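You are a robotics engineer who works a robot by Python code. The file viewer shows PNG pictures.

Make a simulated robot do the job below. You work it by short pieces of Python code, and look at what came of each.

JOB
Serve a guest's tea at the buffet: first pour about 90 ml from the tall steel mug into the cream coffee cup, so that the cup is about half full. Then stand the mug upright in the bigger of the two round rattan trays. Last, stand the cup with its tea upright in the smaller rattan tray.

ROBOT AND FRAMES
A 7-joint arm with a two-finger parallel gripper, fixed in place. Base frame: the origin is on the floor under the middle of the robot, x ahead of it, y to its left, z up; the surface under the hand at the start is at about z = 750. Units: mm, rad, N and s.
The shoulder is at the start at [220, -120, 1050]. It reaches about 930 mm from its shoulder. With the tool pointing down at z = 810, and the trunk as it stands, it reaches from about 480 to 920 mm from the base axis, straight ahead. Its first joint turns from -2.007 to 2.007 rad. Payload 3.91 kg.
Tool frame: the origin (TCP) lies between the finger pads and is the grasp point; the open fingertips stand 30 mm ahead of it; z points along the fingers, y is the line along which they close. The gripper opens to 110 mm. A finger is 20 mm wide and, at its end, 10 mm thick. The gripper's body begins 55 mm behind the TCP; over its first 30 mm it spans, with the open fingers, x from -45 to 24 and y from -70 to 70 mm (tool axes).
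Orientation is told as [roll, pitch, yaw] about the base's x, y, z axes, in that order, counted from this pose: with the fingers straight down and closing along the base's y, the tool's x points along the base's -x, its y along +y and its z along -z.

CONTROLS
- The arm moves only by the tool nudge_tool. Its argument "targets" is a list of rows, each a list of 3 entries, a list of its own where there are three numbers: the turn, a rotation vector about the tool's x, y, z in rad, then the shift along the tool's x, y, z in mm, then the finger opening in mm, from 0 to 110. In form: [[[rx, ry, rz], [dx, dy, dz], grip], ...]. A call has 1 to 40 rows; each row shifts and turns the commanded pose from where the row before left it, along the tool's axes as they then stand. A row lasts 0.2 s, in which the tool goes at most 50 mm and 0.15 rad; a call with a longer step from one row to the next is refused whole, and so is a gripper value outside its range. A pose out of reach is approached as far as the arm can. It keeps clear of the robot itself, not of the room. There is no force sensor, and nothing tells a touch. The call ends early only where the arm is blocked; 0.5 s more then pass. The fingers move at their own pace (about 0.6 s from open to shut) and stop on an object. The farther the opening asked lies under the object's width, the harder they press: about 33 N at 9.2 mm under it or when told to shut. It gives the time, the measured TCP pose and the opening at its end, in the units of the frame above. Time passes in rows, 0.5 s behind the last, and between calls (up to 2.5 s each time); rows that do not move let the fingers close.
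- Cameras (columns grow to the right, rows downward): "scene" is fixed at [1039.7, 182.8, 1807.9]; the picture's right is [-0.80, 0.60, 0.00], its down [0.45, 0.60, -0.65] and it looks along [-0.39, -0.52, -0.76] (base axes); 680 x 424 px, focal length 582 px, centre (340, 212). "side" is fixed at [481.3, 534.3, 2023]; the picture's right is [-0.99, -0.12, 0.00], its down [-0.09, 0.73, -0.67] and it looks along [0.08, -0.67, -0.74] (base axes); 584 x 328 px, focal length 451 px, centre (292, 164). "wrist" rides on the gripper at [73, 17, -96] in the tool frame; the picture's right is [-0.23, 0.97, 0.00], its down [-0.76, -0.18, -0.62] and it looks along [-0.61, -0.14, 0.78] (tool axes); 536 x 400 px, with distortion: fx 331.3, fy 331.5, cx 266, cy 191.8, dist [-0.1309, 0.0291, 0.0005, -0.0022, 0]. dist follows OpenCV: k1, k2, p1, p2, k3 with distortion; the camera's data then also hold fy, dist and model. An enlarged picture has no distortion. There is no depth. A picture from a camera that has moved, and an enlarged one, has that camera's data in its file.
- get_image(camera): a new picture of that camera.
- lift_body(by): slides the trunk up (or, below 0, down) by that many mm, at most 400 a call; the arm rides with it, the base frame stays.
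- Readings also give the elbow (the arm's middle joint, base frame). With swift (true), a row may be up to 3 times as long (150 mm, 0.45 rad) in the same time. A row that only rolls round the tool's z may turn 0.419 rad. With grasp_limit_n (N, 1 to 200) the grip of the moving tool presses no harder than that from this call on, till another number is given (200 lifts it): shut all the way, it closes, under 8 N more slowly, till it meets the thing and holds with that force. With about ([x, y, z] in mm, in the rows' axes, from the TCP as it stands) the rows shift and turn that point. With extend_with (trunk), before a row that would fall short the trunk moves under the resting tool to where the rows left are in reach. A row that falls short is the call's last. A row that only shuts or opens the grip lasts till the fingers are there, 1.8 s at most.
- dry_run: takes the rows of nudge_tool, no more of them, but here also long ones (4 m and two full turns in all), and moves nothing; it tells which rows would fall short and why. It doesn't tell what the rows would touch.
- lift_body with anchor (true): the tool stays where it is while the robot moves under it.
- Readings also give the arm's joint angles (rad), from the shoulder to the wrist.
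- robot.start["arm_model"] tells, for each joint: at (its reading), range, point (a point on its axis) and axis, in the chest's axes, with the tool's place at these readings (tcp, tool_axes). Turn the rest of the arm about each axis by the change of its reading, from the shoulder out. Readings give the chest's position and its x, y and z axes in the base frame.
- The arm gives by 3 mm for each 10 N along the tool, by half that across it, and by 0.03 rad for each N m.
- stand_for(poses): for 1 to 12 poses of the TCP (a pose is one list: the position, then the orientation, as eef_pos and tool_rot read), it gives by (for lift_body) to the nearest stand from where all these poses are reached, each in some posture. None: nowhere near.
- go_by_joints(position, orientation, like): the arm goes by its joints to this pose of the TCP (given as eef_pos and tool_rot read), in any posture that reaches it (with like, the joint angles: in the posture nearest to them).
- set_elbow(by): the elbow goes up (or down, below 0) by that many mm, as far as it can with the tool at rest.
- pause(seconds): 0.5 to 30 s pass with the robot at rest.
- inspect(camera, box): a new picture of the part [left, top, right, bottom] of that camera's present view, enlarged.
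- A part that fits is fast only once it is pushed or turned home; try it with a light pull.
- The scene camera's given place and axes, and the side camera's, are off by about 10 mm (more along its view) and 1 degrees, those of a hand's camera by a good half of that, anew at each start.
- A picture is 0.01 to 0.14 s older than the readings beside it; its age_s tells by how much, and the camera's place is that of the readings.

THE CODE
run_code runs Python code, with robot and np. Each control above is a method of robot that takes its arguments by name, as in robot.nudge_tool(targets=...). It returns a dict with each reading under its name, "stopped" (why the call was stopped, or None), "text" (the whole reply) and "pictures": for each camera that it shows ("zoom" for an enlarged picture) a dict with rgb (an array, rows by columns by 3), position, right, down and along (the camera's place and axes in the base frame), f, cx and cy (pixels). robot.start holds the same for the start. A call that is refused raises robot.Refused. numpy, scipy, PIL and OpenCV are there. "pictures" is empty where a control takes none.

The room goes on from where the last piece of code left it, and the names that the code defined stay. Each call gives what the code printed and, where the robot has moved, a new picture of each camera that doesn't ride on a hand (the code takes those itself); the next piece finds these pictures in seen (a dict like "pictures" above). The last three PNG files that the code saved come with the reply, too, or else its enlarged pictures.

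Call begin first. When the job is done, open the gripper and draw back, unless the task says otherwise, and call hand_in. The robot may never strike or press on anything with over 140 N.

Request:
begin()

```text
The code runs in /workdir/runs/start0.
time: 0.0
eef_pos: [196.8, -519.8, 1095.4]
tool_rot: [0.001, 0.001, -0.001]
finger_gap: 109.9
joint angles: [1.325, 0.124, -0.332, 1.936, 0.044, 1.089, -1.676]
elbow: [227.5, -203.1, 1422.0]
trunk travel left (down, up): [-625.0, 365.0]
chest position: [221.5, -1.8, 1049.0]
chest axes: [[1.0, 0.0002, -0.0004], [-0.0002, 1.0, 0.001], [0.0004, -0.001, 1.0]]
at 0 s; pictures: scene, side
```

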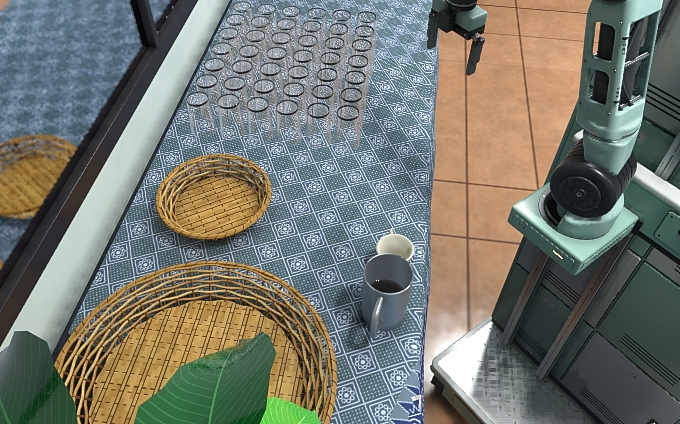

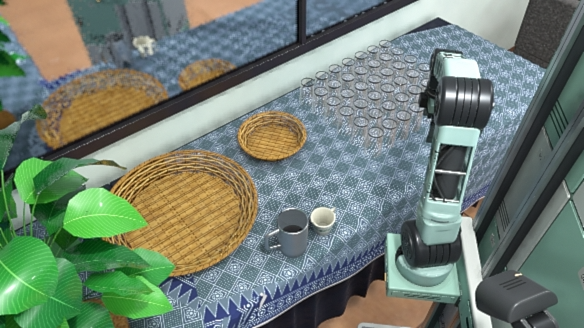

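```python
import json
from PIL import Image
print({k:v for k,v in robot.start.items() if k not in('pictures',)})
for k,p in robot.start['pictures'].items():
    print(k,{a:b for a,b in p.items() if a!='rgb'})
def save(p,name):
    Image.fromarray(np.asarray(p['rgb']).astype(np.uint8)).save(name)
z1=robot.inspect(camera='scene',box=[330,215,450,350])
z2=robot.inspect(camera='side',box=[250,190,350,270])
w=robot.get_image(camera='wrist')
for z in (z1,z2,w):
    for k,p in z['pictures'].items(): print(k,{a:b for a,b in p.items() if a!='rgb'},p['rgb'].shape)
save(z1['pictures']['zoom'],'a.png');save(z2['pictures']['zoom'],'b.png');save(w['pictures']['wrist'],'c.png')
```

```text
{'stopped': None, 'text': 'time: 0.0\neef_pos: [196.8, -519.8, 1095.4]\ntool_rot: [0.001, 0.001, -0.001]\nfinger_gap: 109.9\njoint angles: [1.325, 0.124, -0.332, 1.936, 0.044, 1.089, -1.676]\nelbow: [227.5, -203.1, 1422.0]\ntrunk travel left (down, up): [-625.0, 365.0]\nchest position: [221.5, -1.8, 1049.0]\nchest axes: [[1.0, 0.0002, -0.0004], [-0.0002, 1.0, 0.001], [0.0004, -0.001, 1.0]]', 'time': 0.0, 'eef_pos': [196.8, -519.8, 1095.4], 'tool_rot': [0.001, 0.001, -0.001], 'finger_gap': 109.9, 'joint angles': [1.325, 0.124, -0.332, 1.936, 0.044, 1.089, -1.676], 'elbow': [227.5, -203.1, 1422.0], 'trunk travel left (down, up)': [-625.0, 365.0], 'chest position': [221.5, -1.8, 1049.0], 'chest axes': [[1.0, 0.0002, -0.0004], [-0.0002, 1.0, 0.001], [0.0004, -0.001, 1.0]], 'arm_model': {'at': [1.3254, 0.12409, -0.33196, 1.9347, 0.04381, 1.08978, -1.67517], 'range': [[-1.95477, 1.95477], [-0.31416, 2.70526], [-2.56563, 2.56563], [0.03491, 2.56563], [-2.86234, 2.86234], [-2.00713, 2.00713], [-3.00197, 3.00197]], 'point': [[-0.4, -119.1, -99.6], [-0.4, -119.0, 0.4], [3.0, -132.6, 114.0], [7.5, -202.1, 374.7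], [-2.7, -315.2, 358.4], [-24.1, -518.2, 252.2], [-24.1, -518.3, 182.2]], 'axis': [[0.0004, -0.001, -1.0], [0.9701, 0.2429, 0.0002], [0.0297, -0.1191, 0.9924], [0.9957, -0.0841, -0.0398], [-0.093, -0.8821, -0.4617], [0.9945, -0.1043, -0.001], [-0.0011, -0.001, -1.0]], 'slides': [False, False, False, False, False, False, False], 'tcp': [-24.3, -518.4, 47.2], 'tool_axes': [[-1.0, 0.0001, 0.0011], [0.0001, 1.0, -0.001], [-0.0011, -0.001, -1.0]]}}
scene {'position': array([1039.7,  182.8, 1807.9]), 'right': array([-0.7996,  0.6005,  0.    ]), 'down': array([ 0.4538,  0.6044, -0.6548]), 'along': array([-0.3932, -0.5236, -0.7558]), 'f': 582.5, 'cx': 340.0, 'cy': 212.0, 'age_s': 0.088}
wrist {'position': array([ 125.2, -503.6, 1191.8]), 'right': array([2.292e-01, 9.734e-01, 1.000e-04]), 'down': array([ 0.7634, -0.1798,  0.6203]), 'along': array([ 0.6039, -0.1421, -0.7843]), 'f': 331.3, 'cx': 266.0, 'cy': 191.8, 'fy': 331.5, 'dist': array([-0.1309,  0.0291,  0.0005, -0.0022,  0.    ]), 'model': 'radial', 'age_s': 0.03}
side {'position': array([ 481.3,  534.3, 2023. ]), 'right': array([-0.9926, -0.1211,  0.    ]), 'down': array([-0.0894,  0.7329, -0.6745]), 'along': array([ 0.0817, -0.6695, -0.7383]), 'f': 450.6, 'cx': 292.0, 'cy': 164.0, 'age_s': 0.062}
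zoom {'position': array([1039.7,  182.8, 1807.9]), 'right': array([-0.7996,  0.6005,  0.    ]), 'down': array([ 0.4538,  0.6044, -0.6548]), 'along': array([-0.3932, -0.5236, -0.7558]), 'f': 1829.4, 'cx': 183.0, 'cy': -9.4, 'age_s': 0.088} (424, 680, 3)
zoom {'position': array([ 481.3,  534.3, 2023. ]), 'right': array([-0.9926, -0.1211,  0.    ]), 'down': array([-0.0894,  0.7329, -0.6745]), 'along': array([ 0.0817, -0.6695, -0.7383]), 'f': 1847.4, 'cx': 259.2, 'cy': -106.6, 'age_s': 0.062} (328, 584, 3)
wrist {'position': array([ 125.2, -503.6, 1191.8]), 'right': array([2.292e-01, 9.734e-01, 1.000e-04]), 'down': array([ 0.7634, -0.1798,  0.6203]), 'along': array([ 0.6039, -0.1421, -0.7843]), 'f': 331.3, 'cx': 266.0, 'cy': 191.8, 'fy': 331.5, 'dist': array([-0.1309,  0.0291,  0.0005, -0.0022,  0.    ]), 'model': 'radial', 'age_s': 0.03} (400, 536, 3)
at 0 s; pictures: a.png, b.png, c.png
```

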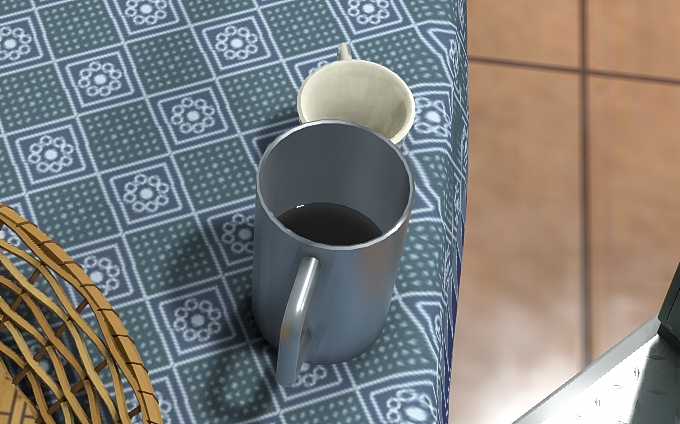

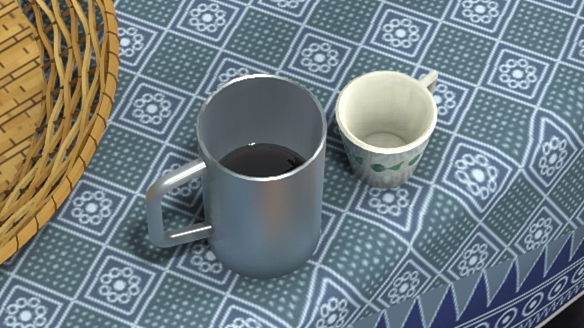

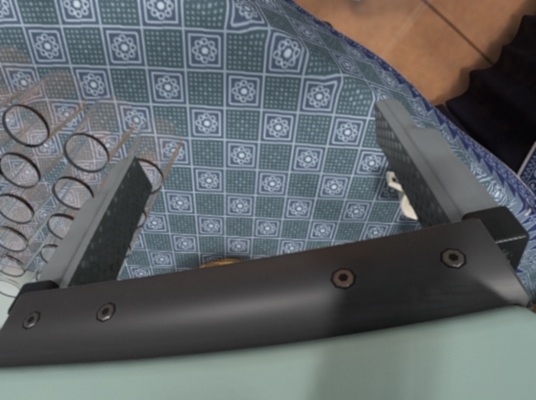

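```python
import cv2
from scipy.spatial.transform import Rotation as Rot
from scipy.optimize import least_squares
np.set_printoptions(precision=3,suppress=True,linewidth=150)
def ray(p,u,v):
    if 'dist' in p and p['dist'] is not None:
        K=np.array([[p['f'],0,p['cx']],[0,p.get('fy',p['f']),p['cy']],[0,0,1.]])
        x,y=cv2.undistortPointsIter(np.array([[[u,v]]],float),K,np.array(p['dist'],float),None,None,(3,50,1e-9))[0,0]
    else:
        x,y=(u-p['cx'])/p['f'],(v-p['cy'])/p['f']
    d=x*np.array(p['right'])+y*np.array(p['down'])+np.array(p['along'])
    return np.array(p['position'],float),d/np.linalg.norm(d)
def onz(p,u,v,z):
    o,d=ray(p,u,v); return o+d*(z-o[2])/d[2]
def proj(p,P):
    P=np.atleast_2d(P)-np.array(p['position'])
    X=np.c_[P@p['right'],P@p['down'],P@p['along']]
    x=X[:,0]/X[:,2];y=X[:,1]/X[:,2]
    if 'dist' in p and p['dist'] is not None:
        k1,k2,p1,p2,k3=p['dist'];r2=x*x+y*y;s=1+k1*r2+k2*r2*r2+k3*r2**3
        x,y=x*s+2*p1*x*y+p2*(r2+2*x*x),y*s+p1*(r2+2*y*y)+2*p2*x*y
    return np.c_[x*p['f']+p['cx'],y*p.get('fy',p['f'])+p['cy']]
def tri(*obs):
    A=np.zeros((3,3));b=np.zeros(3);L=[]
    for p,u,v in obs:
        o,d=ray(p,u,v);M=np.eye(3)-np.outer(d,d);A+=M;b+=M@o;L.append((o,M))
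    X=np.linalg.solve(A,b)
    return X,[round(float(np.linalg.norm(M@(X-o))),1) for o,M in L]
S0=robot.start['pictures']['scene'];D0=robot.start['pictures']['side']
Z1=z1['pictures']['zoom'];Z2=z2['pictures']['zoom']
print('mug rim',tri((Z1,335,184),(Z2,262,127)))
print('cup rim',tri((Z1,356,105),(Z2,386,111)))
print('cup handle',tri((Z1,344,45),(Z2,435,73)))
print('small tray',tri((S0,213,196),(D0,272,135)))
for n,(u,v) in dict(mugL=(256,180),mugR=(413,187)).items(): print(n,onz(Z1,u,v,885))
print('big',onz(D0,182,212,780),onz(D0,258,208,800),onz(D0,182,152,800),onz(D0,182,274,800))
print('edge',onz(S0,435,100,750),onz(S0,430,250,750),onz(S0,421,400,750))
print('glasses',onz(S0,352,148,750),onz(S0,195,135,750))
for n,b in (('a',[140,140,290,250]),('b',[40,245,350,424])):
    save(robot.inspect(camera='scene',box=b)['pictures']['zoom'],n+'.png')
save(robot.inspect(camera='side',box=[90,100,350,290])['pictures']['zoom'],'c.png')
```

```text
mug rim (array([ 576.31 , -276.084,  874.106]), [4.7, 4.7])
cup rim (array([ 484.768, -355.524,  799.694]), [4.2, 4.2])
cup handle (array([ 447.168, -411.15 ,  783.136]), [4.1, 4.1])
small tray (array([ 717.479, -750.823,  774.297]), [4.9, 4.9])
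mugL [ 615.982 -306.964  885.   ]
mugR [ 542.543 -245.321  885.   ]
big [ 963.815 -327.76   780.   ] [ 706.181 -361.163  800.   ] [1035.456 -585.333  800.   ] [890.595 -90.126 800.   ]
edge [  13.773 -727.267  750.   ] [ 394.323 -335.726  750.   ] [648.182 -85.225 750.   ]
glasses [ 328.821 -710.78   750.   ] [  637.962 -1007.46    750.   ]
at 0 s; pictures: a.png, b.png, c.png
```

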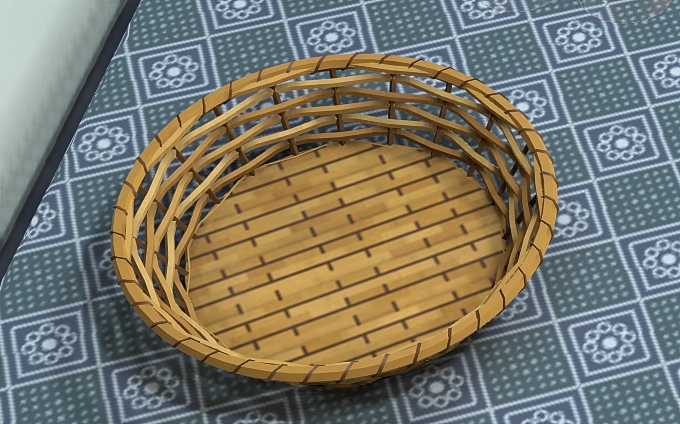

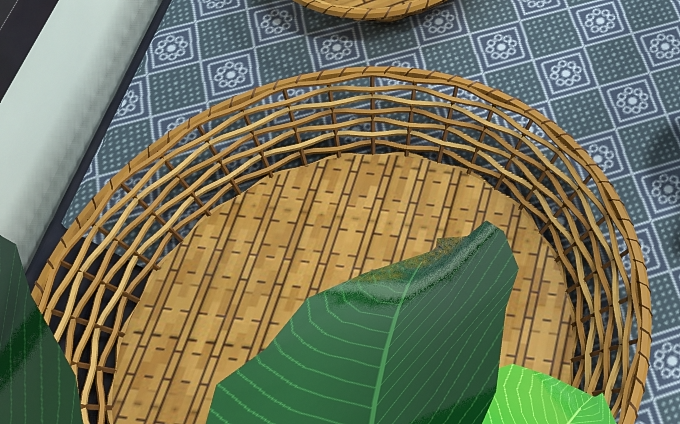

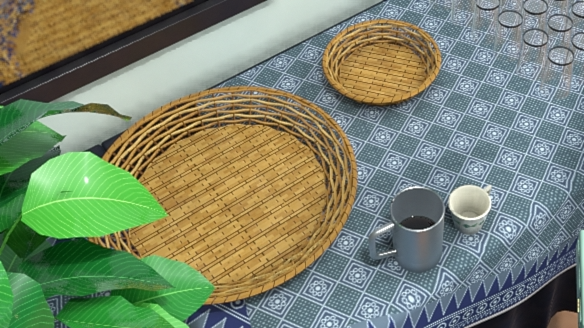

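```python
R0=np.diag([-1.,1,-1])
def Rof(rpy): return Rot.from_euler('xyz',rpy).as_matrix()@R0
def rpyof(R): return Rot.from_matrix(R@R0).as_euler('xyz')
class St: pass
st=St(); st.p=np.array(robot.start['eef_pos'],float); st.R=Rof(robot.start['tool_rot']); st.g=110; st.last=robot.start
def meas(r=None):
    r=r or st.last
    return np.array(r['eef_pos'],float),Rof(r['tool_rot'])
def rows_for(poses,g,p=None,R=None):
    p=st.p.copy() if p is None else p; R=st.R.copy() if R is None else R; rows=[]
    for q,Q in poses:
        rows.append([[float(a) for a in Rot.from_matrix(R.T@Q).as_rotvec()],[float(a) for a in R.T@(q-p)],float(g)])
        p,R=q,Q
    return rows
def interp(p0,Ra,p1,Rb,step=30,astep=0.1,smooth=True,nmin=1):
    rv=Rot.from_matrix(Ra.T@Rb).as_rotvec();d=np.linalg.norm(p1-p0);a=np.linalg.norm(rv)
    k=1.58 if smooth else 1
    n=max(nmin,int(np.ceil(k*max(d/step,a/astep))))
    out=[]
    for i in range(1,n+1):
        s=i/n
        if smooth: s=(1-np.cos(np.pi*s))/2
        out.append((p0+(p1-p0)*s,Ra@Rot.from_rotvec(rv*s).as_matrix()))
    return out
def report(r):
    p,R=meas(r)
    print('t',r['time'],'pos',p,'rot',r['tool_rot'],'gap',r['finger_gap'],'stop',r['stopped'],'| err',p-st.p,np.degrees(Rot.from_matrix(R@st.R.T).as_rotvec()))
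    print('   q',r['joint angles'],'elbow',r['elbow'],'chest',r['chest position'])
def follow(poses,g=None,quiet=False,**kw):
    g=st.g if g is None else g
    for i in range(0,len(poses),40):
        ch=poses[i:i+40]
        r=robot.nudge_tool(targets=rows_for(ch,g),**kw)
        st.p,st.R=ch[-1][0].copy(),ch[-1][1].copy(); st.g=g; st.last=r
        if r['stopped']:
            print('STOPPED',r['text']); st.p,st.R=meas(r); raise RuntimeError('stopped')
    if not quiet: report(r)
    return r
def move(p,R=None,g=None,step=40,astep=0.12,nmin=1,**kw):
    R=st.R if R is None else R
    return follow(interp(st.p,st.R,np.array(p,float),R,step,astep,nmin=nmin),g,**kw)
def dry(poses):
    r=robot.dry_run(targets=rows_for([(np.array(a,float),b) for a,b in poses],st.g)); print(r['text']); return r
def wrist(name=None):
    r=robot.get_image(camera='wrist'); p=r['pictures']['wrist']; p['tcp']=meas(r) if 'eef_pos' in r else meas()
    if name: save(p,name)
    return p
def zoom(cam,box,name=None):
    r=robot.inspect(camera=cam,box=[int(b) for b in box]); p=r['pictures']['zoom']; p['tcp']=meas(r) if 'eef_pos' in r else meas()
    if name: save(p,name)
    return p
T=(np.array([450,-370,1060.]),Rof([0,0,0.0]))
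dry([T])
```

```text
every row is in reach
at 0 s; pictures: scene, side
```

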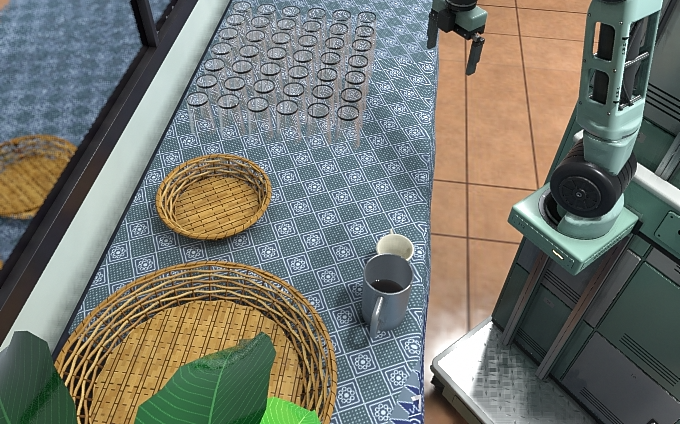

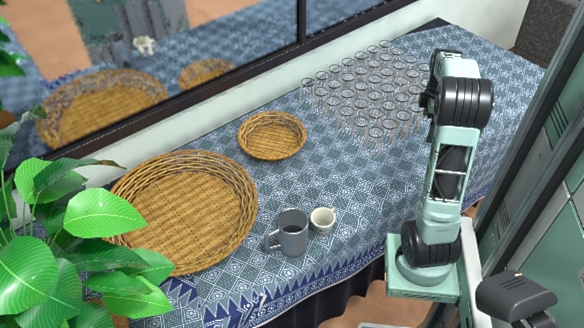

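```python
move([460,-380,1040.],Rof([0,0,0.0]))
W1=wrist('a.png'); print(W1['position'],W1['tcp'])
```

```text
t 3.5 pos [ 457.5 -380.8 1039.7] rot [0.001, 0.001, -0.001] gap 109.9 stop None | err [-2.5 -0.8 -0.3] [ 0.057  0.057 -0.057]
   q [0.845, 0.07, 0.014, 2.178, -0.002, 0.897, -0.831] elbow [261.5, -170.5, 1427.5] chest [221.8, -1.6, 1048.9]
[ 385.3 -365.1 1136.1] (array([ 457.5, -380.8, 1039.7]), array([[-1.   ,  0.001, -0.001],
       [ 0.001,  1.   ,  0.001],
       [ 0.001,  0.001, -1.   ]]))
at 4 s; pictures: scene, side, a.png
```

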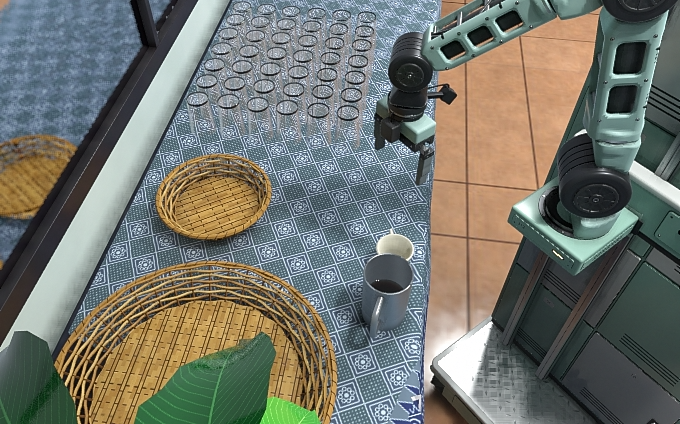

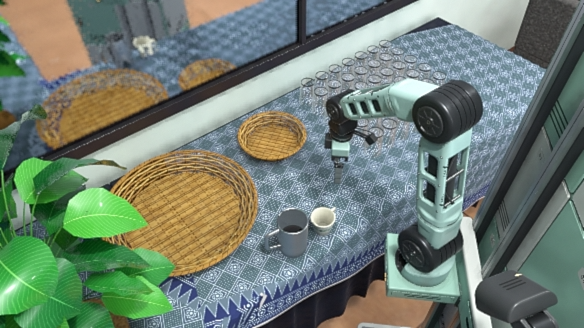

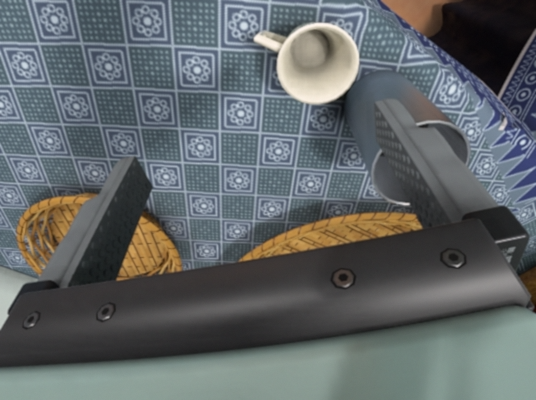

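```python
views=[W1]
move([520,-290,1030.],Rof([0,0,0.0])); views.append(wrist('a.png'))
move([520,-370,1010.],Rof([0,0,1.2])); views.append(wrist('b.png'))
move([540,-290,1010.],Rof([0,0,-1.2])); views.append(wrist('c.png'))
```

```text
t 5.0 pos [ 516.7 -290.5 1032.1] rot [0.001, 0.003, -0.001] gap 109.9 stop None | err [-3.3 -0.5  2.1] [ 0.057  0.172 -0.057]
   q [0.658, 0.058, 0.147, 2.22, -0.012, 0.867, -0.504] elbow [268.1, -153.0, 1427.1] chest [221.8, -1.5, 1048.9]
t 8.7 pos [ 518.3 -368.8 1010.4] rot [0.001, -0.002, 1.202] gap 109.9 stop None | err [-1.7  1.2  0.4] [0.128 0.012 0.115]
   q [0.902, 0.206, 0.234, 2.11, -0.066, 0.833, -1.831] elbow [297.9, -204.1, 1416.6] chest [221.9, -1.7, 1049.1]
t 15.4 pos [ 538.8 -289.8 1010.6] rot [-0.002, -0.001, -1.2] gap 109.9 stop None | err [-1.2  0.2  0.6] [-0.095  0.086 -0.   ]
   q [0.476, 0.136, -0.012, 2.201, 0.0, 0.805, 0.71] elbow [298.4, -165.2, 1423.9] chest [221.9, -1.5, 1049.1]
at 15 s; pictures: scene, side, a.png, b.png, c.png
```

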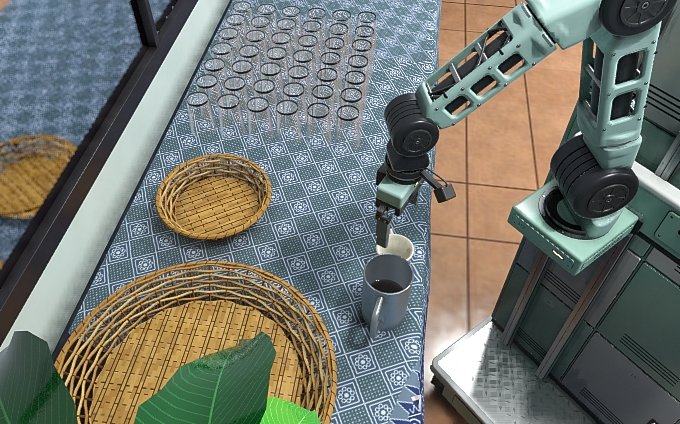

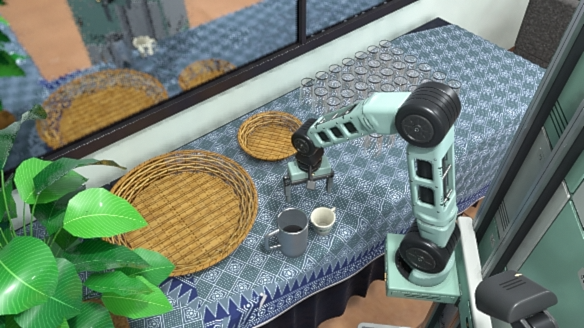

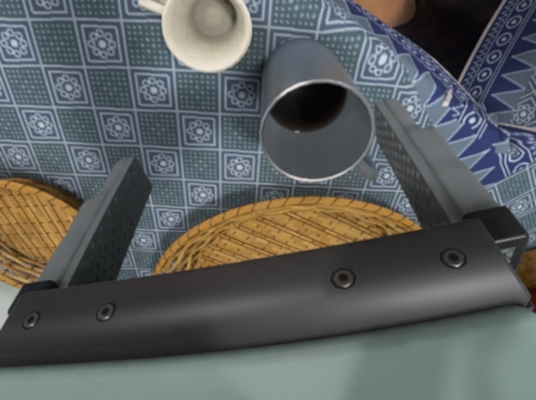

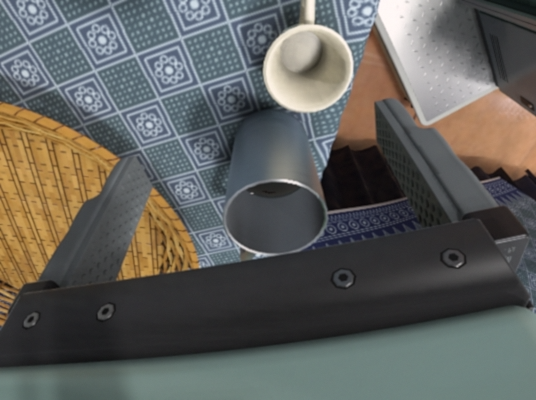

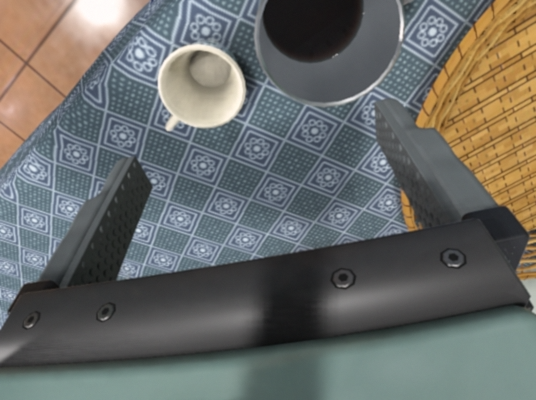

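```python
move([600,-340,1030.],Rof([0,0,-1.2])); views.append(wrist('a.png'))
move([660,-600,1000.],Rof([0,-0.35,0])@np.eye(3) if False else Rot.from_euler('z',-0.9).as_matrix()@Rof([0,-0.25,0])); views.append(wrist('b.png'))
move([720,-340,1040.],Rot.from_euler('z',-0.2).as_matrix()@Rof([0,-0.3,0])); views.append(wrist('c.png'))
```

```text
t 16.6 pos [ 600.  -340.3 1029.3] rot [-0.002, 0.001, -1.2] gap 109.9 stop None | err [ 0.  -0.3 -0.7] [0.012 0.128 0.   ]
   q [0.499, 0.284, -0.028, 1.92, 0.009, 0.937, 0.668] elbow [344.2, -189.4, 1407.1] chest [222.0, -1.6, 1049.0]
t 19.8 pos [ 658.3 -598.6 1000. ] rot [-0.003, -0.248, -0.899] gap 109.9 stop None | err [-1.7  1.4  0. ] [-0.014  0.202  0.015]
   q [0.826, 0.709, 0.007, 1.316, -0.037, 0.867, 0.098] elbow [407.1, -322.7, 1315.4] chest [221.0, -0.4, 1048.6]
t 22.8 pos [ 718.3 -338.7 1041.9] rot [0.0, -0.296, -0.197] gap 109.9 stop None | err [-1.7  1.3  1.9] [0.045 0.225 0.172]
   q [0.658, 0.398, 0.283, 1.752, -0.072, 0.716, -0.166] elbow [370.1, -222.2, 1386.1] chest [221.0, -0.0, 1048.5]
at 23 s; pictures: scene, side, a.png, b.png, c.png
```

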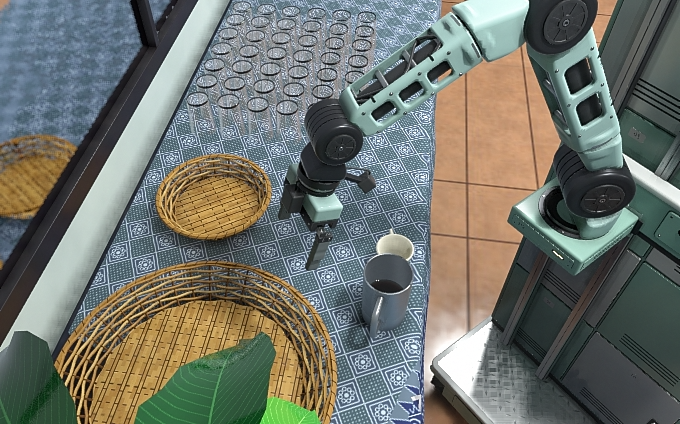

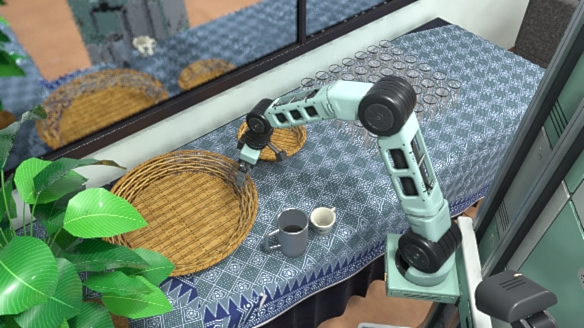

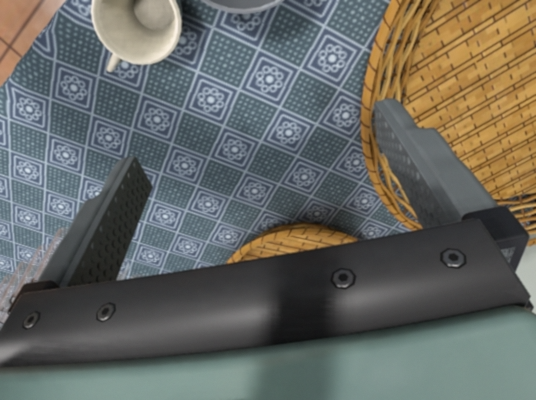

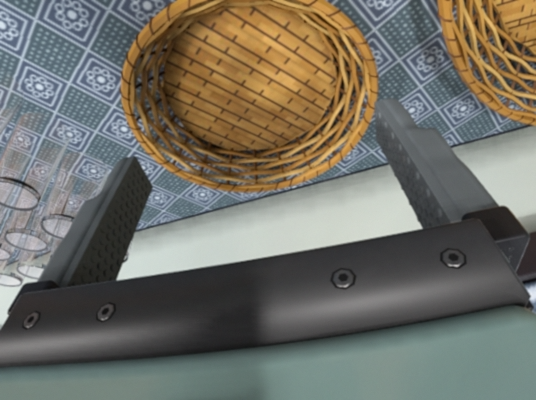

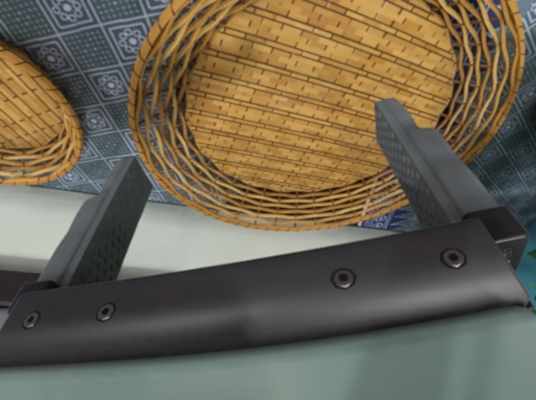

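```python
GX0,GX1,GY0,GY1=250,1150,-1000,-50
gx,gy=np.meshgrid(np.arange(GX0,GX1,1.0),np.arange(GY0,GY1,1.0))
gmask=np.full((400,536),255,np.uint8)
cv2.fillPoly(gmask,[np.array([[0,280],[30,275],[80,195],[130,148],[160,180],[128,268],[420,218],[370,150],[368,92],[400,92],[445,122],[490,200],[536,205],[536,400],[0,400]])],0)
def ortho(p,z,mask=None):
    P=np.c_[gx.ravel(),gy.ravel(),np.full(gx.size,z)]
    dep=(P-p['position'])@p['along']
    ang=np.linalg.norm(P-p['position'],axis=1)/np.maximum(dep,1e-3)
    uv=proj(p,P).astype(np.float32); uv[(dep<30)|(ang>1.6)]=-100
    uv=uv.reshape(gx.shape+(2,))
    im=cv2.remap(np.asarray(p['rgb']).astype(np.uint8),uv[...,0],uv[...,1],cv2.INTER_CUBIC)
    m=np.full(p['rgb'].shape[:2],255,np.uint8) if mask is None else mask
    m=cv2.remap(m,uv[...,0],uv[...,1],cv2.INTER_NEAREST)
    return im,m>0
def corr(p,x,local=True):
    # x: 3 shift, 3 rotvec in camera axes
    C=np.c_[p['right'],p['down'],p['along']]
    U,_,Vt=np.linalg.svd(C);C=U@Vt
    q=dict(p);q['position']=np.array(p['position'])+C@x[:3];C2=C@Rot.from_rotvec(x[3:6]).as_matrix()
    q['right'],q['down'],q['along']=C2.T
    return q
def matches(pa,pb,oa,ob,z,srch=16,h=22,thr=0.75):
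    (ia,ma),(ib,mb)=oa,ob
    ga=cv2.GaussianBlur(cv2.cvtColor(ia,cv2.COLOR_RGB2GRAY),(0,0),1.2);gb=cv2.GaussianBlur(cv2.cvtColor(ib,cv2.COLOR_RGB2GRAY),(0,0),1.2)
    cl=lambda im:(im[...,2].astype(int)>im[...,0].astype(int)-2)
    ma=ma&cl(ia); mb2=mb&cl(ib);out=[]
    for y in range(50,gx.shape[0]-50,20):
        for x in range(50,gx.shape[1]-50,20):
            X,Y=x+GX0,y+GY0
            if ((X-394)*0.707-(Y+336)*0.707)<55: continue
            if ma[y-h:y+h+1,x-h:x+h+1].mean()<0.99 or mb2[y-h-4:y+h+5,x-h-4:x+h+5].mean()<0.97: continue
            t=ga[y-h:y+h+1,x-h:x+h+1]
            if t.std()<8: continue
            c=cv2.matchTemplate(gb[y-h-srch:y+h+srch+1,x-h-srch:x+h+srch+1],t,cv2.TM_CCOEFF_NORMED)
            j,i=np.unravel_index(c.argmax(),c.shape)
            if c[j,i]<thr or not(0<i<2*srch and 0<j<2*srch): continue
            dx=i-srch+0.5*(c[j,i-1]-c[j,i+1])/(c[j,i-1]-2*c[j,i]+c[j,i+1]);dy=j-srch+0.5*(c[j-1,i]-c[j+1,i])/(c[j-1,i]-2*c[j,i]+c[j+1,i])
            out.append((*proj(pa,[X,Y,z])[0],*proj(pb,[X+dx,Y+dy,z])[0],dx,dy))
    return np.array(out)
def rays(p,uv):
    uv=np.asarray(uv,float)
    if 'dist' in p and p['dist'] is not None:
        K=np.array([[p['f'],0,p['cx']],[0,p.get('fy',p['f']),p['cy']],[0,0,1.]])
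        xy=cv2.undistortPointsIter(uv.reshape(-1,1,2).copy(),K,np.array(p['dist'],float),None,None,(3,30,1e-9))[:,0]
    else: xy=(uv-[p['cx'],p['cy']])/p['f']
    return xy[:,:1]*p['right']+xy[:,1:]*p['down']+p['along']
def onzs(p,uv,z):
    d=rays(p,uv);return p['position']+d*((z-p['position'][2])/d[:,2])[:,None]
xw=np.zeros(6);zt=750.
for it in range(2):
    V=[corr(v,xw) for v in views];O=[ortho(v,zt,gmask) for v in V];M={}
    for a in range(len(V)):
        for b in range(a+1,len(V)):
            m=matches(V[a],V[b],O[a],O[b],zt,srch=18 if it==0 else 6)
            if len(m)>3: M[a,b]=m; print(a,b,len(m),np.median(m[:,4:],0))
    def res(x):
        V=[corr(v,x[:6]) for v in views];r=[]
        for (a,b),m in M.items(): r.append((onzs(V[a],m[:,:2],x[6])-onzs(V[b],m[:,2:4],x[6]))[:,:2].ravel())
        r.append(x[:3]/6*2);r.append(x[3:6]/0.012*2)
        return np.concatenate(r)
    s=least_squares(res,np.r_[xw,zt],loss='soft_l1',f_scale=0.7,x_scale=[1,1,1,.003,.003,.003,1]);xw=s.x[:6];zt=s.x[6]
    print(s.x,np.median(abs(s.fun)),np.std(s.fun))
```

```text
0 1 107 [ 1.397 -1.384]
0 2 65 [11.544  4.346]
0 3 100 [-5.749  7.284]
0 4 155 [-7.718  2.482]
0 5 8 [-11.079  -1.009]
0 6 10 [ 2.686 -7.488]
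1 2 46 [9.717 5.221]
1 3 69 [-6.823  8.634]
1 4 98 [-9.351  3.744]
2 3 16 [-16.133   2.399]
2 4 28 [-17.267  -1.849]
3 4 95 [-2.15 -5.  ]
4 6 14 [ 10.165 -10.805]
[  7.069   0.007  -7.823  -0.008  -0.006   0.023 755.851] 1.097907910929166 1.4477909807850695
code7:9: RuntimeWarning: overflow encountered in cast
  uv=proj(p,P).astype(np.float32); uv[(dep<30)|(ang>1.6)]=-100
0 1 103 [-1.441  0.133]
0 2 70 [ 0.145 -0.132]
0 3 107 [0.164 1.367]
0 4 159 [-0.811 -1.351]
0 5 9 [1.994 1.87 ]
0 6 11 [0.28  3.266]
1 2 52 [ 1.741 -0.247]
1 3 75 [1.668 1.208]
1 4 103 [ 0.458 -1.316]
2 3 27 [0.014 1.288]
2 4 55 [-0.469 -0.79 ]
3 4 101 [-1.201 -2.75 ]
4 6 14 [0.327 5.127]
[  7.1    -0.681  -7.511  -0.009  -0.006   0.024 755.085] 1.0405196812860709 1.3822716533922572
at 23 s; pictures: none, as the robot has not moved
```

```python
def mk(v,x,e=None):
    q=corr(v,x[:6])
    if e is not None: q=corr(q,e)
    q['f']=v['f']*(1+x[7]);q['fy']=v['fy']*(1+x[7]);q['cx']=v['cx']+x[8];q['cy']=v['cy']+x[9]
    return q
for wi in (1e-5,1):
  def res(x):
    V=[mk(v,x,x[10+6*i:16+6*i]) for i,v in enumerate(views)];r=[]
    for (a,b),m in M.items(): r.append((onzs(V[a],m[:,:2],x[6])-onzs(V[b],m[:,2:4],x[6]))[:,:2].ravel()/0.7)
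    r.append(x[:3]/5);r.append(x[3:6]/0.01);r.append(x[7:10]/np.array([.01,3,3])/wi)
    r.append((x[10:].reshape(-1,6)/[.5,.5,.5,.0015,.0015,.0015]).ravel())
    return np.concatenate(r)
  x0=np.r_[xw,zt,0,0,0,np.zeros(6*len(views))]
  s=least_squares(res,x0,loss='soft_l1',f_scale=2,x_scale='jac');print(s.x[:10],np.median(abs(s.fun))*.7);print(s.x[10:].reshape(-1,6))
  if wi<1: xs=s.x.copy()
p0,Rr=views[0]['tcp']
for x in (np.zeros(6),xw,xs[:6]):
    print(proj(corr(views[0],x),[p0+Rr@np.array(a) for a in ([10,55,30],[-10,55,30],[10,-55,30],[-10,-55,30])]).ravel())
fz=zoom('wrist',[60,60,460,260],'a.png')
```

```text
[  5.29   -0.489  -6.508  -0.008   0.002   0.017 755.098   0.     -0.     -0.   ] 0.054521285091027494
[[ 0.286 -0.036  0.055 -0.001 -0.001  0.   ]
 [ 0.143  0.698 -0.357 -0.001  0.     0.001]
 [-0.071 -0.039 -0.173 -0.    -0.    -0.001]
 [-0.553  0.686 -0.549 -0.001  0.     0.   ]
 [ 0.278 -1.297  1.115  0.001  0.002  0.001]
 [ 0.1   -0.24   0.404  0.002  0.     0.   ]
 [-0.185 -0.043 -0.249  0.    -0.001 -0.   ]]
[  5.067  -0.966  -4.267  -0.004  -0.      0.017 755.031  -0.004  -0.85   -1.756] 0.05628933394746127
[[ 0.357  0.079  0.008 -0.001 -0.002  0.   ]
 [ 0.04   0.51  -0.183 -0.001  0.     0.001]
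 [-0.041 -0.179 -0.065  0.     0.    -0.001]
 [-0.566  0.774 -0.814 -0.    -0.     0.   ]
 [ 0.274 -1.384  1.041  0.001  0.002  0.   ]
 [ 0.094 -0.099  0.343  0.001  0.     0.   ]
 [-0.157 -0.071 -0.222  0.    -0.001 -0.   ]]
[392.966  99.238 393.28  140.836 143.473 151.035 161.383 185.417]
[370.682  99.444 373.481 138.924 135.905 154.784 154.342 186.82 ]
[373.371  99.655 375.554 139.356 136.191 153.496 154.407 185.996]
at 23 s; pictures: a.png
```

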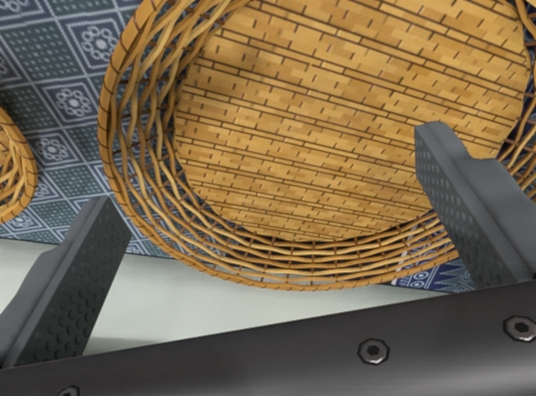

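```python
xw=xs[:6].copy();zt=xs[6]
V=[mk(v,xs,xs[10+6*i:16+6*i]) for i,v in enumerate(views)]
O=[ortho(v,zt,gmask) for v in V]
ZS=zoom('scene',[200,130,460,330]); ZD=zoom('side',[220,130,400,270])
def calfixed(p,x0=np.zeros(6)):
    x=x0.copy()
    for it in range(3):
        q=corr(p,x);o=ortho(q,zt);Ps=[];Us=[]
        for v,ov in zip(V,O):
            m=matches(v,q,ov,o,zt,srch=26 if it==0 else 6,thr=0.7)
            if len(m): 
                if it==0: print(len(m),np.median(m[:,4:],0))
                Ps.append(onzs(v,m[:,:2],zt));Us.append(m[:,2:4])
        Ps=np.vstack(Ps);Us=np.vstack(Us)
        s=least_squares(lambda x:np.r_[(proj(corr(p,x),Ps)-Us).ravel(),x[:3]/10,x[3:]/0.017],x,loss='cauchy',f_scale=1,x_scale='jac');x=s.x
        print(len(Ps),x,np.median(abs(s.fun)))
    return x
xS=calfixed(Z1);xD=calfixed(Z2)
xS2=calfixed(S0);xD2=calfixed(D0)
```

```text
79 [  4.101 -19.048]
65 [  4.12  -18.885]
45 [  3.968 -18.025]
62 [  4.216 -19.214]
78 [  4.136 -19.037]
329 [-6.116  8.303  0.73  -0.001  0.016 -0.002] 0.08905917354773152
321 [-6.182  8.619  0.986 -0.001  0.016 -0.002] 0.046832976685713845
321 [-6.183  8.621  0.991 -0.001  0.016 -0.002] 0.04624312706820177
39 [-5.857 -2.955]
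32 [-5.482 -2.697]
29 [-5.302 -1.107]
32 [-6.198 -3.758]
51 [-6.39  -3.867]
183 [ 0.335  4.651 21.314  0.001 -0.003  0.012] 0.10934408778757643
185 [ 0.399  4.338 21.139  0.001 -0.003  0.012] 0.042325101834677525
185 [ 0.334  4.346 21.156  0.001 -0.003  0.012] 0.042805915518243864
179 [  4.358 -21.439]
105 [  4.283 -20.976]
52 [  3.997 -19.11 ]
111 [  4.346 -21.178]
192 [  4.294 -21.36 ]
8 [  5.35  -25.152]
3 [  5.311 -21.805]
650 [-5.565  8.159  1.639 -0.002  0.016 -0.002] 0.030182393677648633
693 [-6.915  8.401  1.982 -0.002  0.017 -0.003] 0.020625280967948356
694 [-7.017  8.385  1.958 -0.002  0.017 -0.003] 0.01997177461772992
118 [-3.804 -6.395]
50 [-4.011 -6.384]
30 [-3.834 -2.434]
75 [-4.809 -6.849]
124 [-3.874 -7.276]
23 [ -2.007 -12.414]
5 [-1.932 -4.943]
425 [-0.259  2.383 21.621 -0.002 -0.002  0.012] 0.040272628167400626
442 [-0.301  3.308 21.97  -0.001 -0.002  0.012] 0.035037715058209074
442 [-0.346  3.347 22.015 -0.001 -0.002  0.012] 0.0346946727821944
at 23 s; pictures: 028_zoom.png, 029_zoom.png
```

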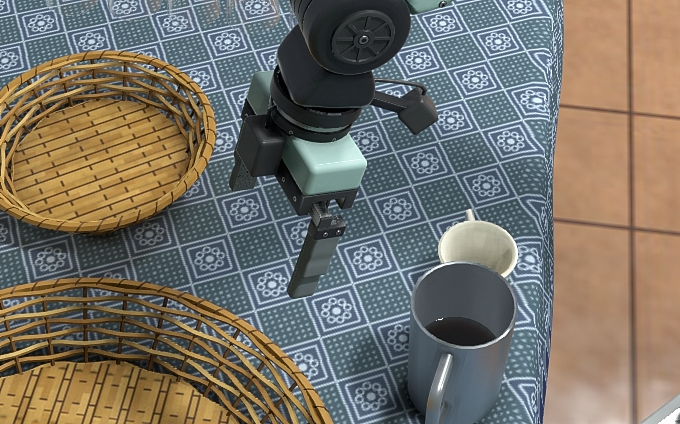

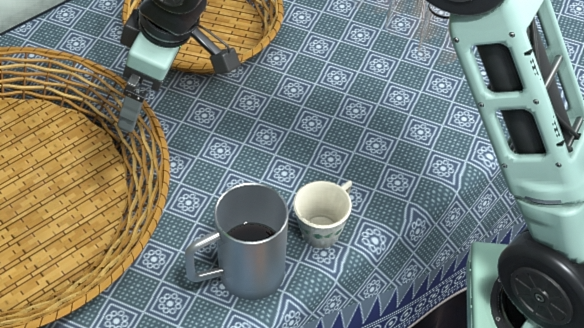

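```python
xS=(xS+xS2)/2 if False else xS; 
def cS(p): return corr(p,xS)
def cD(p): return corr(p,xD)
def cW(p): return corr(p,xw)
A1,A2=cS(Z1),cD(Z2)
print('mug rim',tri((A1,335,184),(A2,262,127)))
print('cup rim',tri((A1,356,105),(A2,386,111)))
print('cup handle',tri((A1,344,45),(A2,435,73)))
B1=cS(zoom('scene',[335,228,445,342]));B2=cD(zoom('side',[258,203,342,260]))
def circ(c,r,n=120,R=None):
    a=np.linspace(0,2*np.pi,n,endpoint=False);P=np.c_[r*np.cos(a),r*np.sin(a),0*a]
    if R is not None: P=P@R.T
    return P+np.array(c)
def overlay(p,sets,name,k=2,box=None):
    im=cv2.resize(np.asarray(p['rgb']).astype(np.uint8),None,fx=k,fy=k,interpolation=cv2.INTER_CUBIC)
    cols=[(255,0,0),(0,255,0),(255,255,0),(255,0,255),(0,255,255),(255,128,0)]
    for i,P in enumerate(sets):
        for u,v in proj(p,P):
            if abs(u)<5000 and abs(v)<5000: cv2.circle(im,(int(round((u+OFF)*k-0.5)),int(round((v+OFF)*k-0.5))),1,cols[i%6],-1)
    if box is not None: im=im[box[1]*k:box[3]*k,box[0]*k:box[2]*k]
    if name: Image.fromarray(im).save(name)
    return im
OFF=0.5
from scipy.ndimage import map_coordinates
def edgepts(p,P,w,mode,sgn=1,thr=4):
    g=cv2.GaussianBlur(np.asarray(p['rgb']).astype(np.float32)[...,0],(0,0),0.7)
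    uv=proj(p,P);t=np.roll(uv,-1,0)-np.roll(uv,1,0);n=np.c_[t[:,1],-t[:,0]];n/=np.linalg.norm(n,axis=1)[:,None]
    n*=np.sign(((uv-uv.mean(0))*n).sum(1))[:,None]
    s=np.arange(-w,w+.01,0.25);out=[]
    for a,b in zip(uv,n):
        q=a+s[:,None]*b
        if q.min()<1 or q[:,0].max()>g.shape[1]-2 or q[:,1].max()>g.shape[0]-2: continue
        f=map_coordinates(g,[q[:,1],q[:,0]],order=1)
        if mode=='edge': f=-sgn*np.gradient(f)*4
        else: f=f-np.median(f)
        i=f.argmax()
        if 0<i<len(s)-1 and f[i]>thr: out.append(q[i])
    return np.array(out)
def fitcirc(ps,x,mode,wmm=5,sgn=1,fixz=False):
    x=np.array(x,float)
    for it in range(3):
        E=[]
        for p in ps:
            sc=p['f']/np.linalg.norm(x[:3]-p['position'])
            E.append(edgepts(p,circ(x[:3],x[3]),max(2,wmm*sc/(1+it*.7)),mode,sgn))
        z0=x[2]
        def res(x):
            return np.concatenate([np.linalg.norm(onzs(p,e,x[2])[:,:2]-x[:2],axis=1)-x[3] for p,e in zip(ps,E) if len(e)]+[[(x[2]-z0)*(100 if fixz else 0)]])
        s=least_squares(res,x,loss='cauchy',f_scale=0.5);x=s.x
    print(x,np.median(abs(s.fun)),[len(e) for e in E]);return x
m0=tri((A1,335,184),(A2,262,127))[0];c0=tri((A1,356,105),(A2,386,111))[0]
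mug=fitcirc([B1,B2,V[1],V[2],V[3]],[*m0,45],'ridge')
cup=fitcirc([B1,B2,V[0],V[1],V[2],V[3],V[4]],[*c0,38],'edge')
for p,n in ((B1,'a'),(B2,'b'),(V[2],'c')):
    overlay(p,[circ(mug[:3],mug[3],60),circ(cup[:3],cup[3],60),circ([*mug[:2],zt],mug[3],60),circ([*cup[:2],zt],24,60)],n+'.png')
```

```text
mug rim (array([ 581.415, -255.842,  892.547]), [0.0, 0.0])
cup rim (array([ 492.952, -329.6  ,  823.676]), [0.0, 0.0])
cup handle (array([ 456.432, -382.467,  808.311]), [0.2, 0.2])
[ 581.364 -255.32   894.777   46.287] 0.30091630143665427 [107, 117, 113, 118, 72]
[ 492.884 -330.006  823.125   39.824] 0.17639661775679727 [86, 118, 120, 80, 120, 118, 73]
at 23 s; pictures: a.png, b.png, c.png
```

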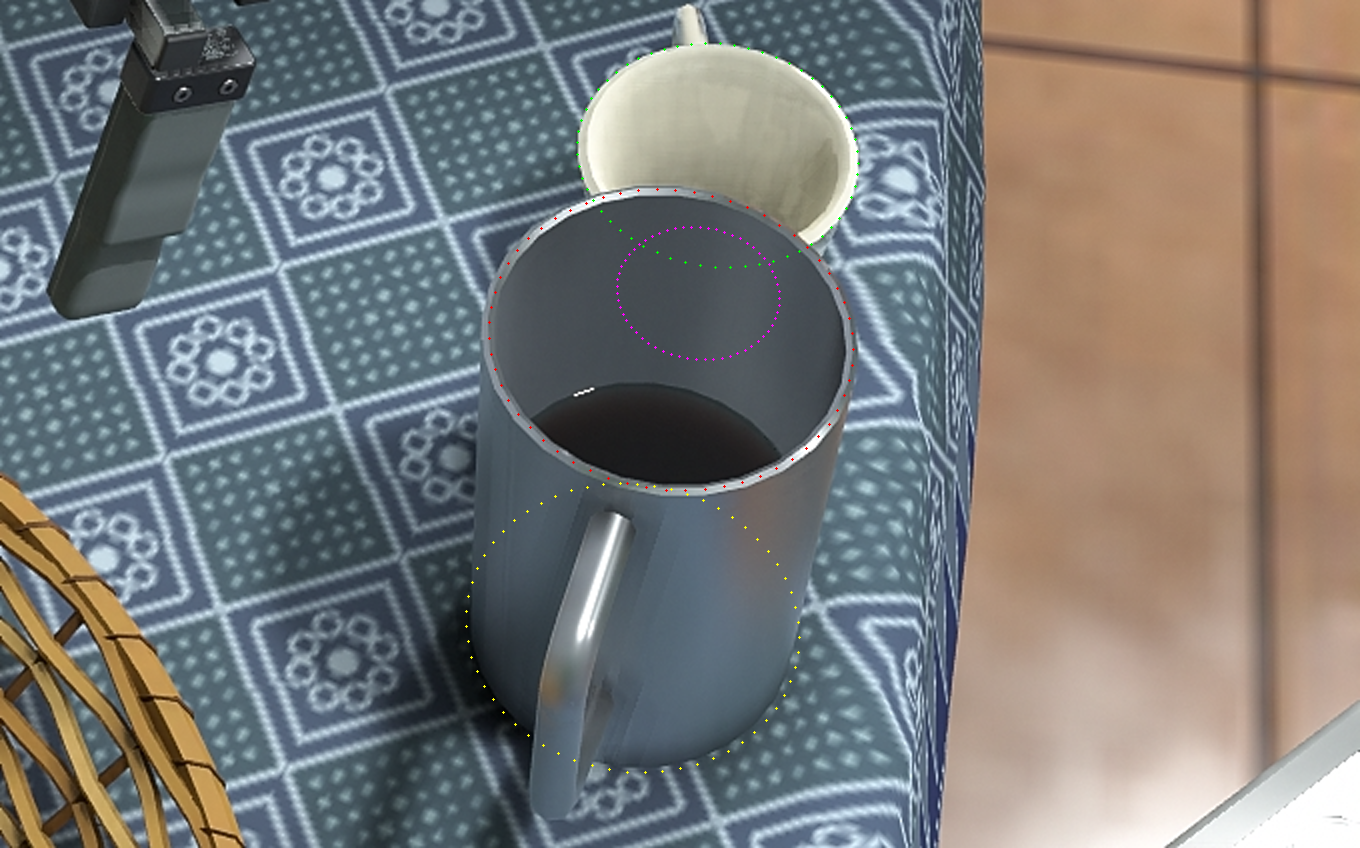

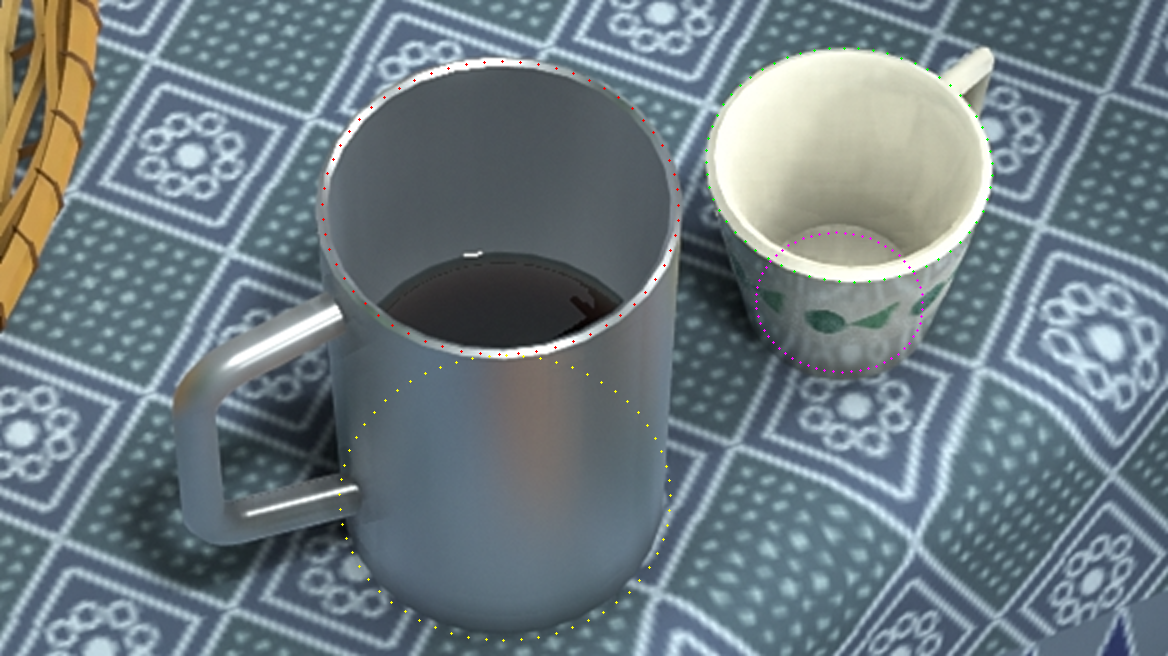

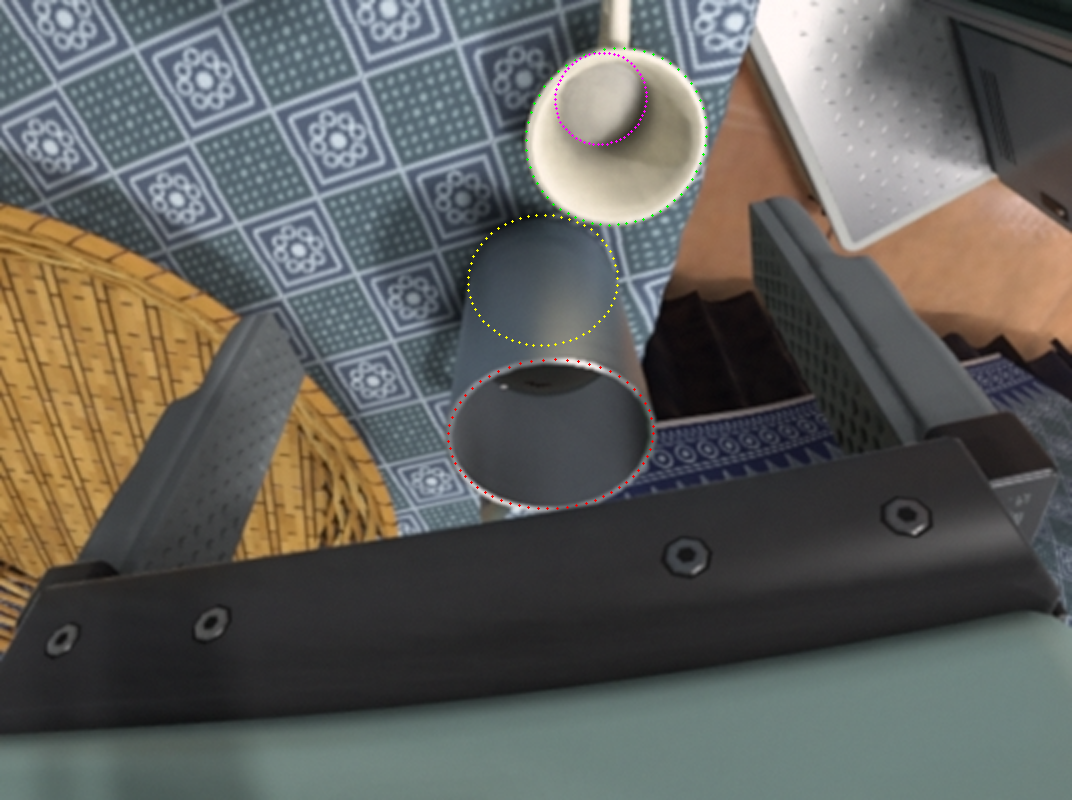

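```python
def oncyl(p,u,v,c,r):
    o,d=ray(p,u,v);a=d[:2]@d[:2];b=2*d[:2]@(o[:2]-c[:2]);cc=(o[:2]-c[:2])@(o[:2]-c[:2])-r*r
    t=(-b+np.sqrt(b*b-4*a*cc))/2/a;return o+t*d
for p,u,v in ((B2,250,126),(B2,200,143),(B2,300,142),(B1,320,191),(B1,375,213),(B1,275,204)): print('tea',oncyl(p,u,v,mug,45))
print('handle top outer',tri((B1,276,335),(B2,95,192)),'bottom',tri((B1,276,405),(B2,100,265)),'root',tri((B1,307,257),(B2,168,153)))
def fitpts(obs,x0):
    s=least_squares(lambda x:np.concatenate([np.linalg.norm(onzs(p,e,x[2])[:,:2]-x[:2],axis=1)-x[3] for p,e in obs]),x0);print(s.x,np.abs(s.fun).max());return s.x
SS=cS(S0);DD=cD(D0)
sm=fitpts([(V[5],[[122,80],[135,135],[175,175],[250,191],[320,177],[365,130],[378,75],[360,30],[135,35]]),(SS,[[156,200],[172,168],[215,154],[255,163],[271,190],[255,222],[210,240],[172,230]]),(DD,[[237,135],[270,111],[307,135],[272,160]])],[720,-720,800,120])
smf=fitpts([(V[5],[[163,80],[185,125],[245,150],[305,135],[336,80],[320,35],[190,22],[250,3]]),(SS,[[175,207],[188,185],[218,176],[245,186],[257,202]])],[720,-720,760,90])
bg=fitpts([(V[6],[[128,105],[145,170],[200,212],[290,231],[380,215],[500,125],[524,50],[140,50]]),(SS,[[57,360],[110,292],[210,261],[290,285],[328,335],[337,385]]),(DD,[[258,205],[240,168],[190,150],[135,165],[225,259],[180,276]])],[950,-330,820,240])
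bgf=fitpts([(V[6],[[185,100],[200,152],[245,183],[300,194],[360,182],[455,90],[455,45],[195,50]]),(SS,[[95,390],[120,335],[165,309],[215,301],[260,312],[290,345]])],[950,-330,760,180])
sets=[circ(a[:3],a[3]) for a in (sm,smf,bg,bgf)]
overlay(SS,sets,'a.png');overlay(DD,sets,'b.png')
overlay(B2,[circ([*cup[:2],z],r,60) for z,r in ((760,22),(755,25),(824,36.5),(790,33))],'c.png',k=4,box=[330,10,520,210])
```

```text
tea [ 587.174 -299.944  808.043]
tea [ 613.582 -286.738  806.494]
tea [ 558.612 -294.145  805.344]
tea [ 553.388 -290.567  807.689]
tea [ 536.994 -262.822  804.499]
tea [ 577.483 -300.153  805.026]
handle top outer (array([ 656.786, -208.62 ,  869.439]), [0.4, 0.4]) bottom (array([ 656.651, -203.343,  807.181]), [0.3, 0.3]) root (array([ 621.013, -228.731,  881.176]), [0.4, 0.4])
[ 715.614 -710.7    806.431  133.912] 5.298295533283351
[ 717.489 -712.379  760.874   98.561] 5.814950114818103
[ 972.108 -333.826  808.59   261.588] 7.33029421606642
[ 969.953 -333.363  763.879  195.437] 7.728591737653659
at 23 s; pictures: a.png, b.png, c.png
```

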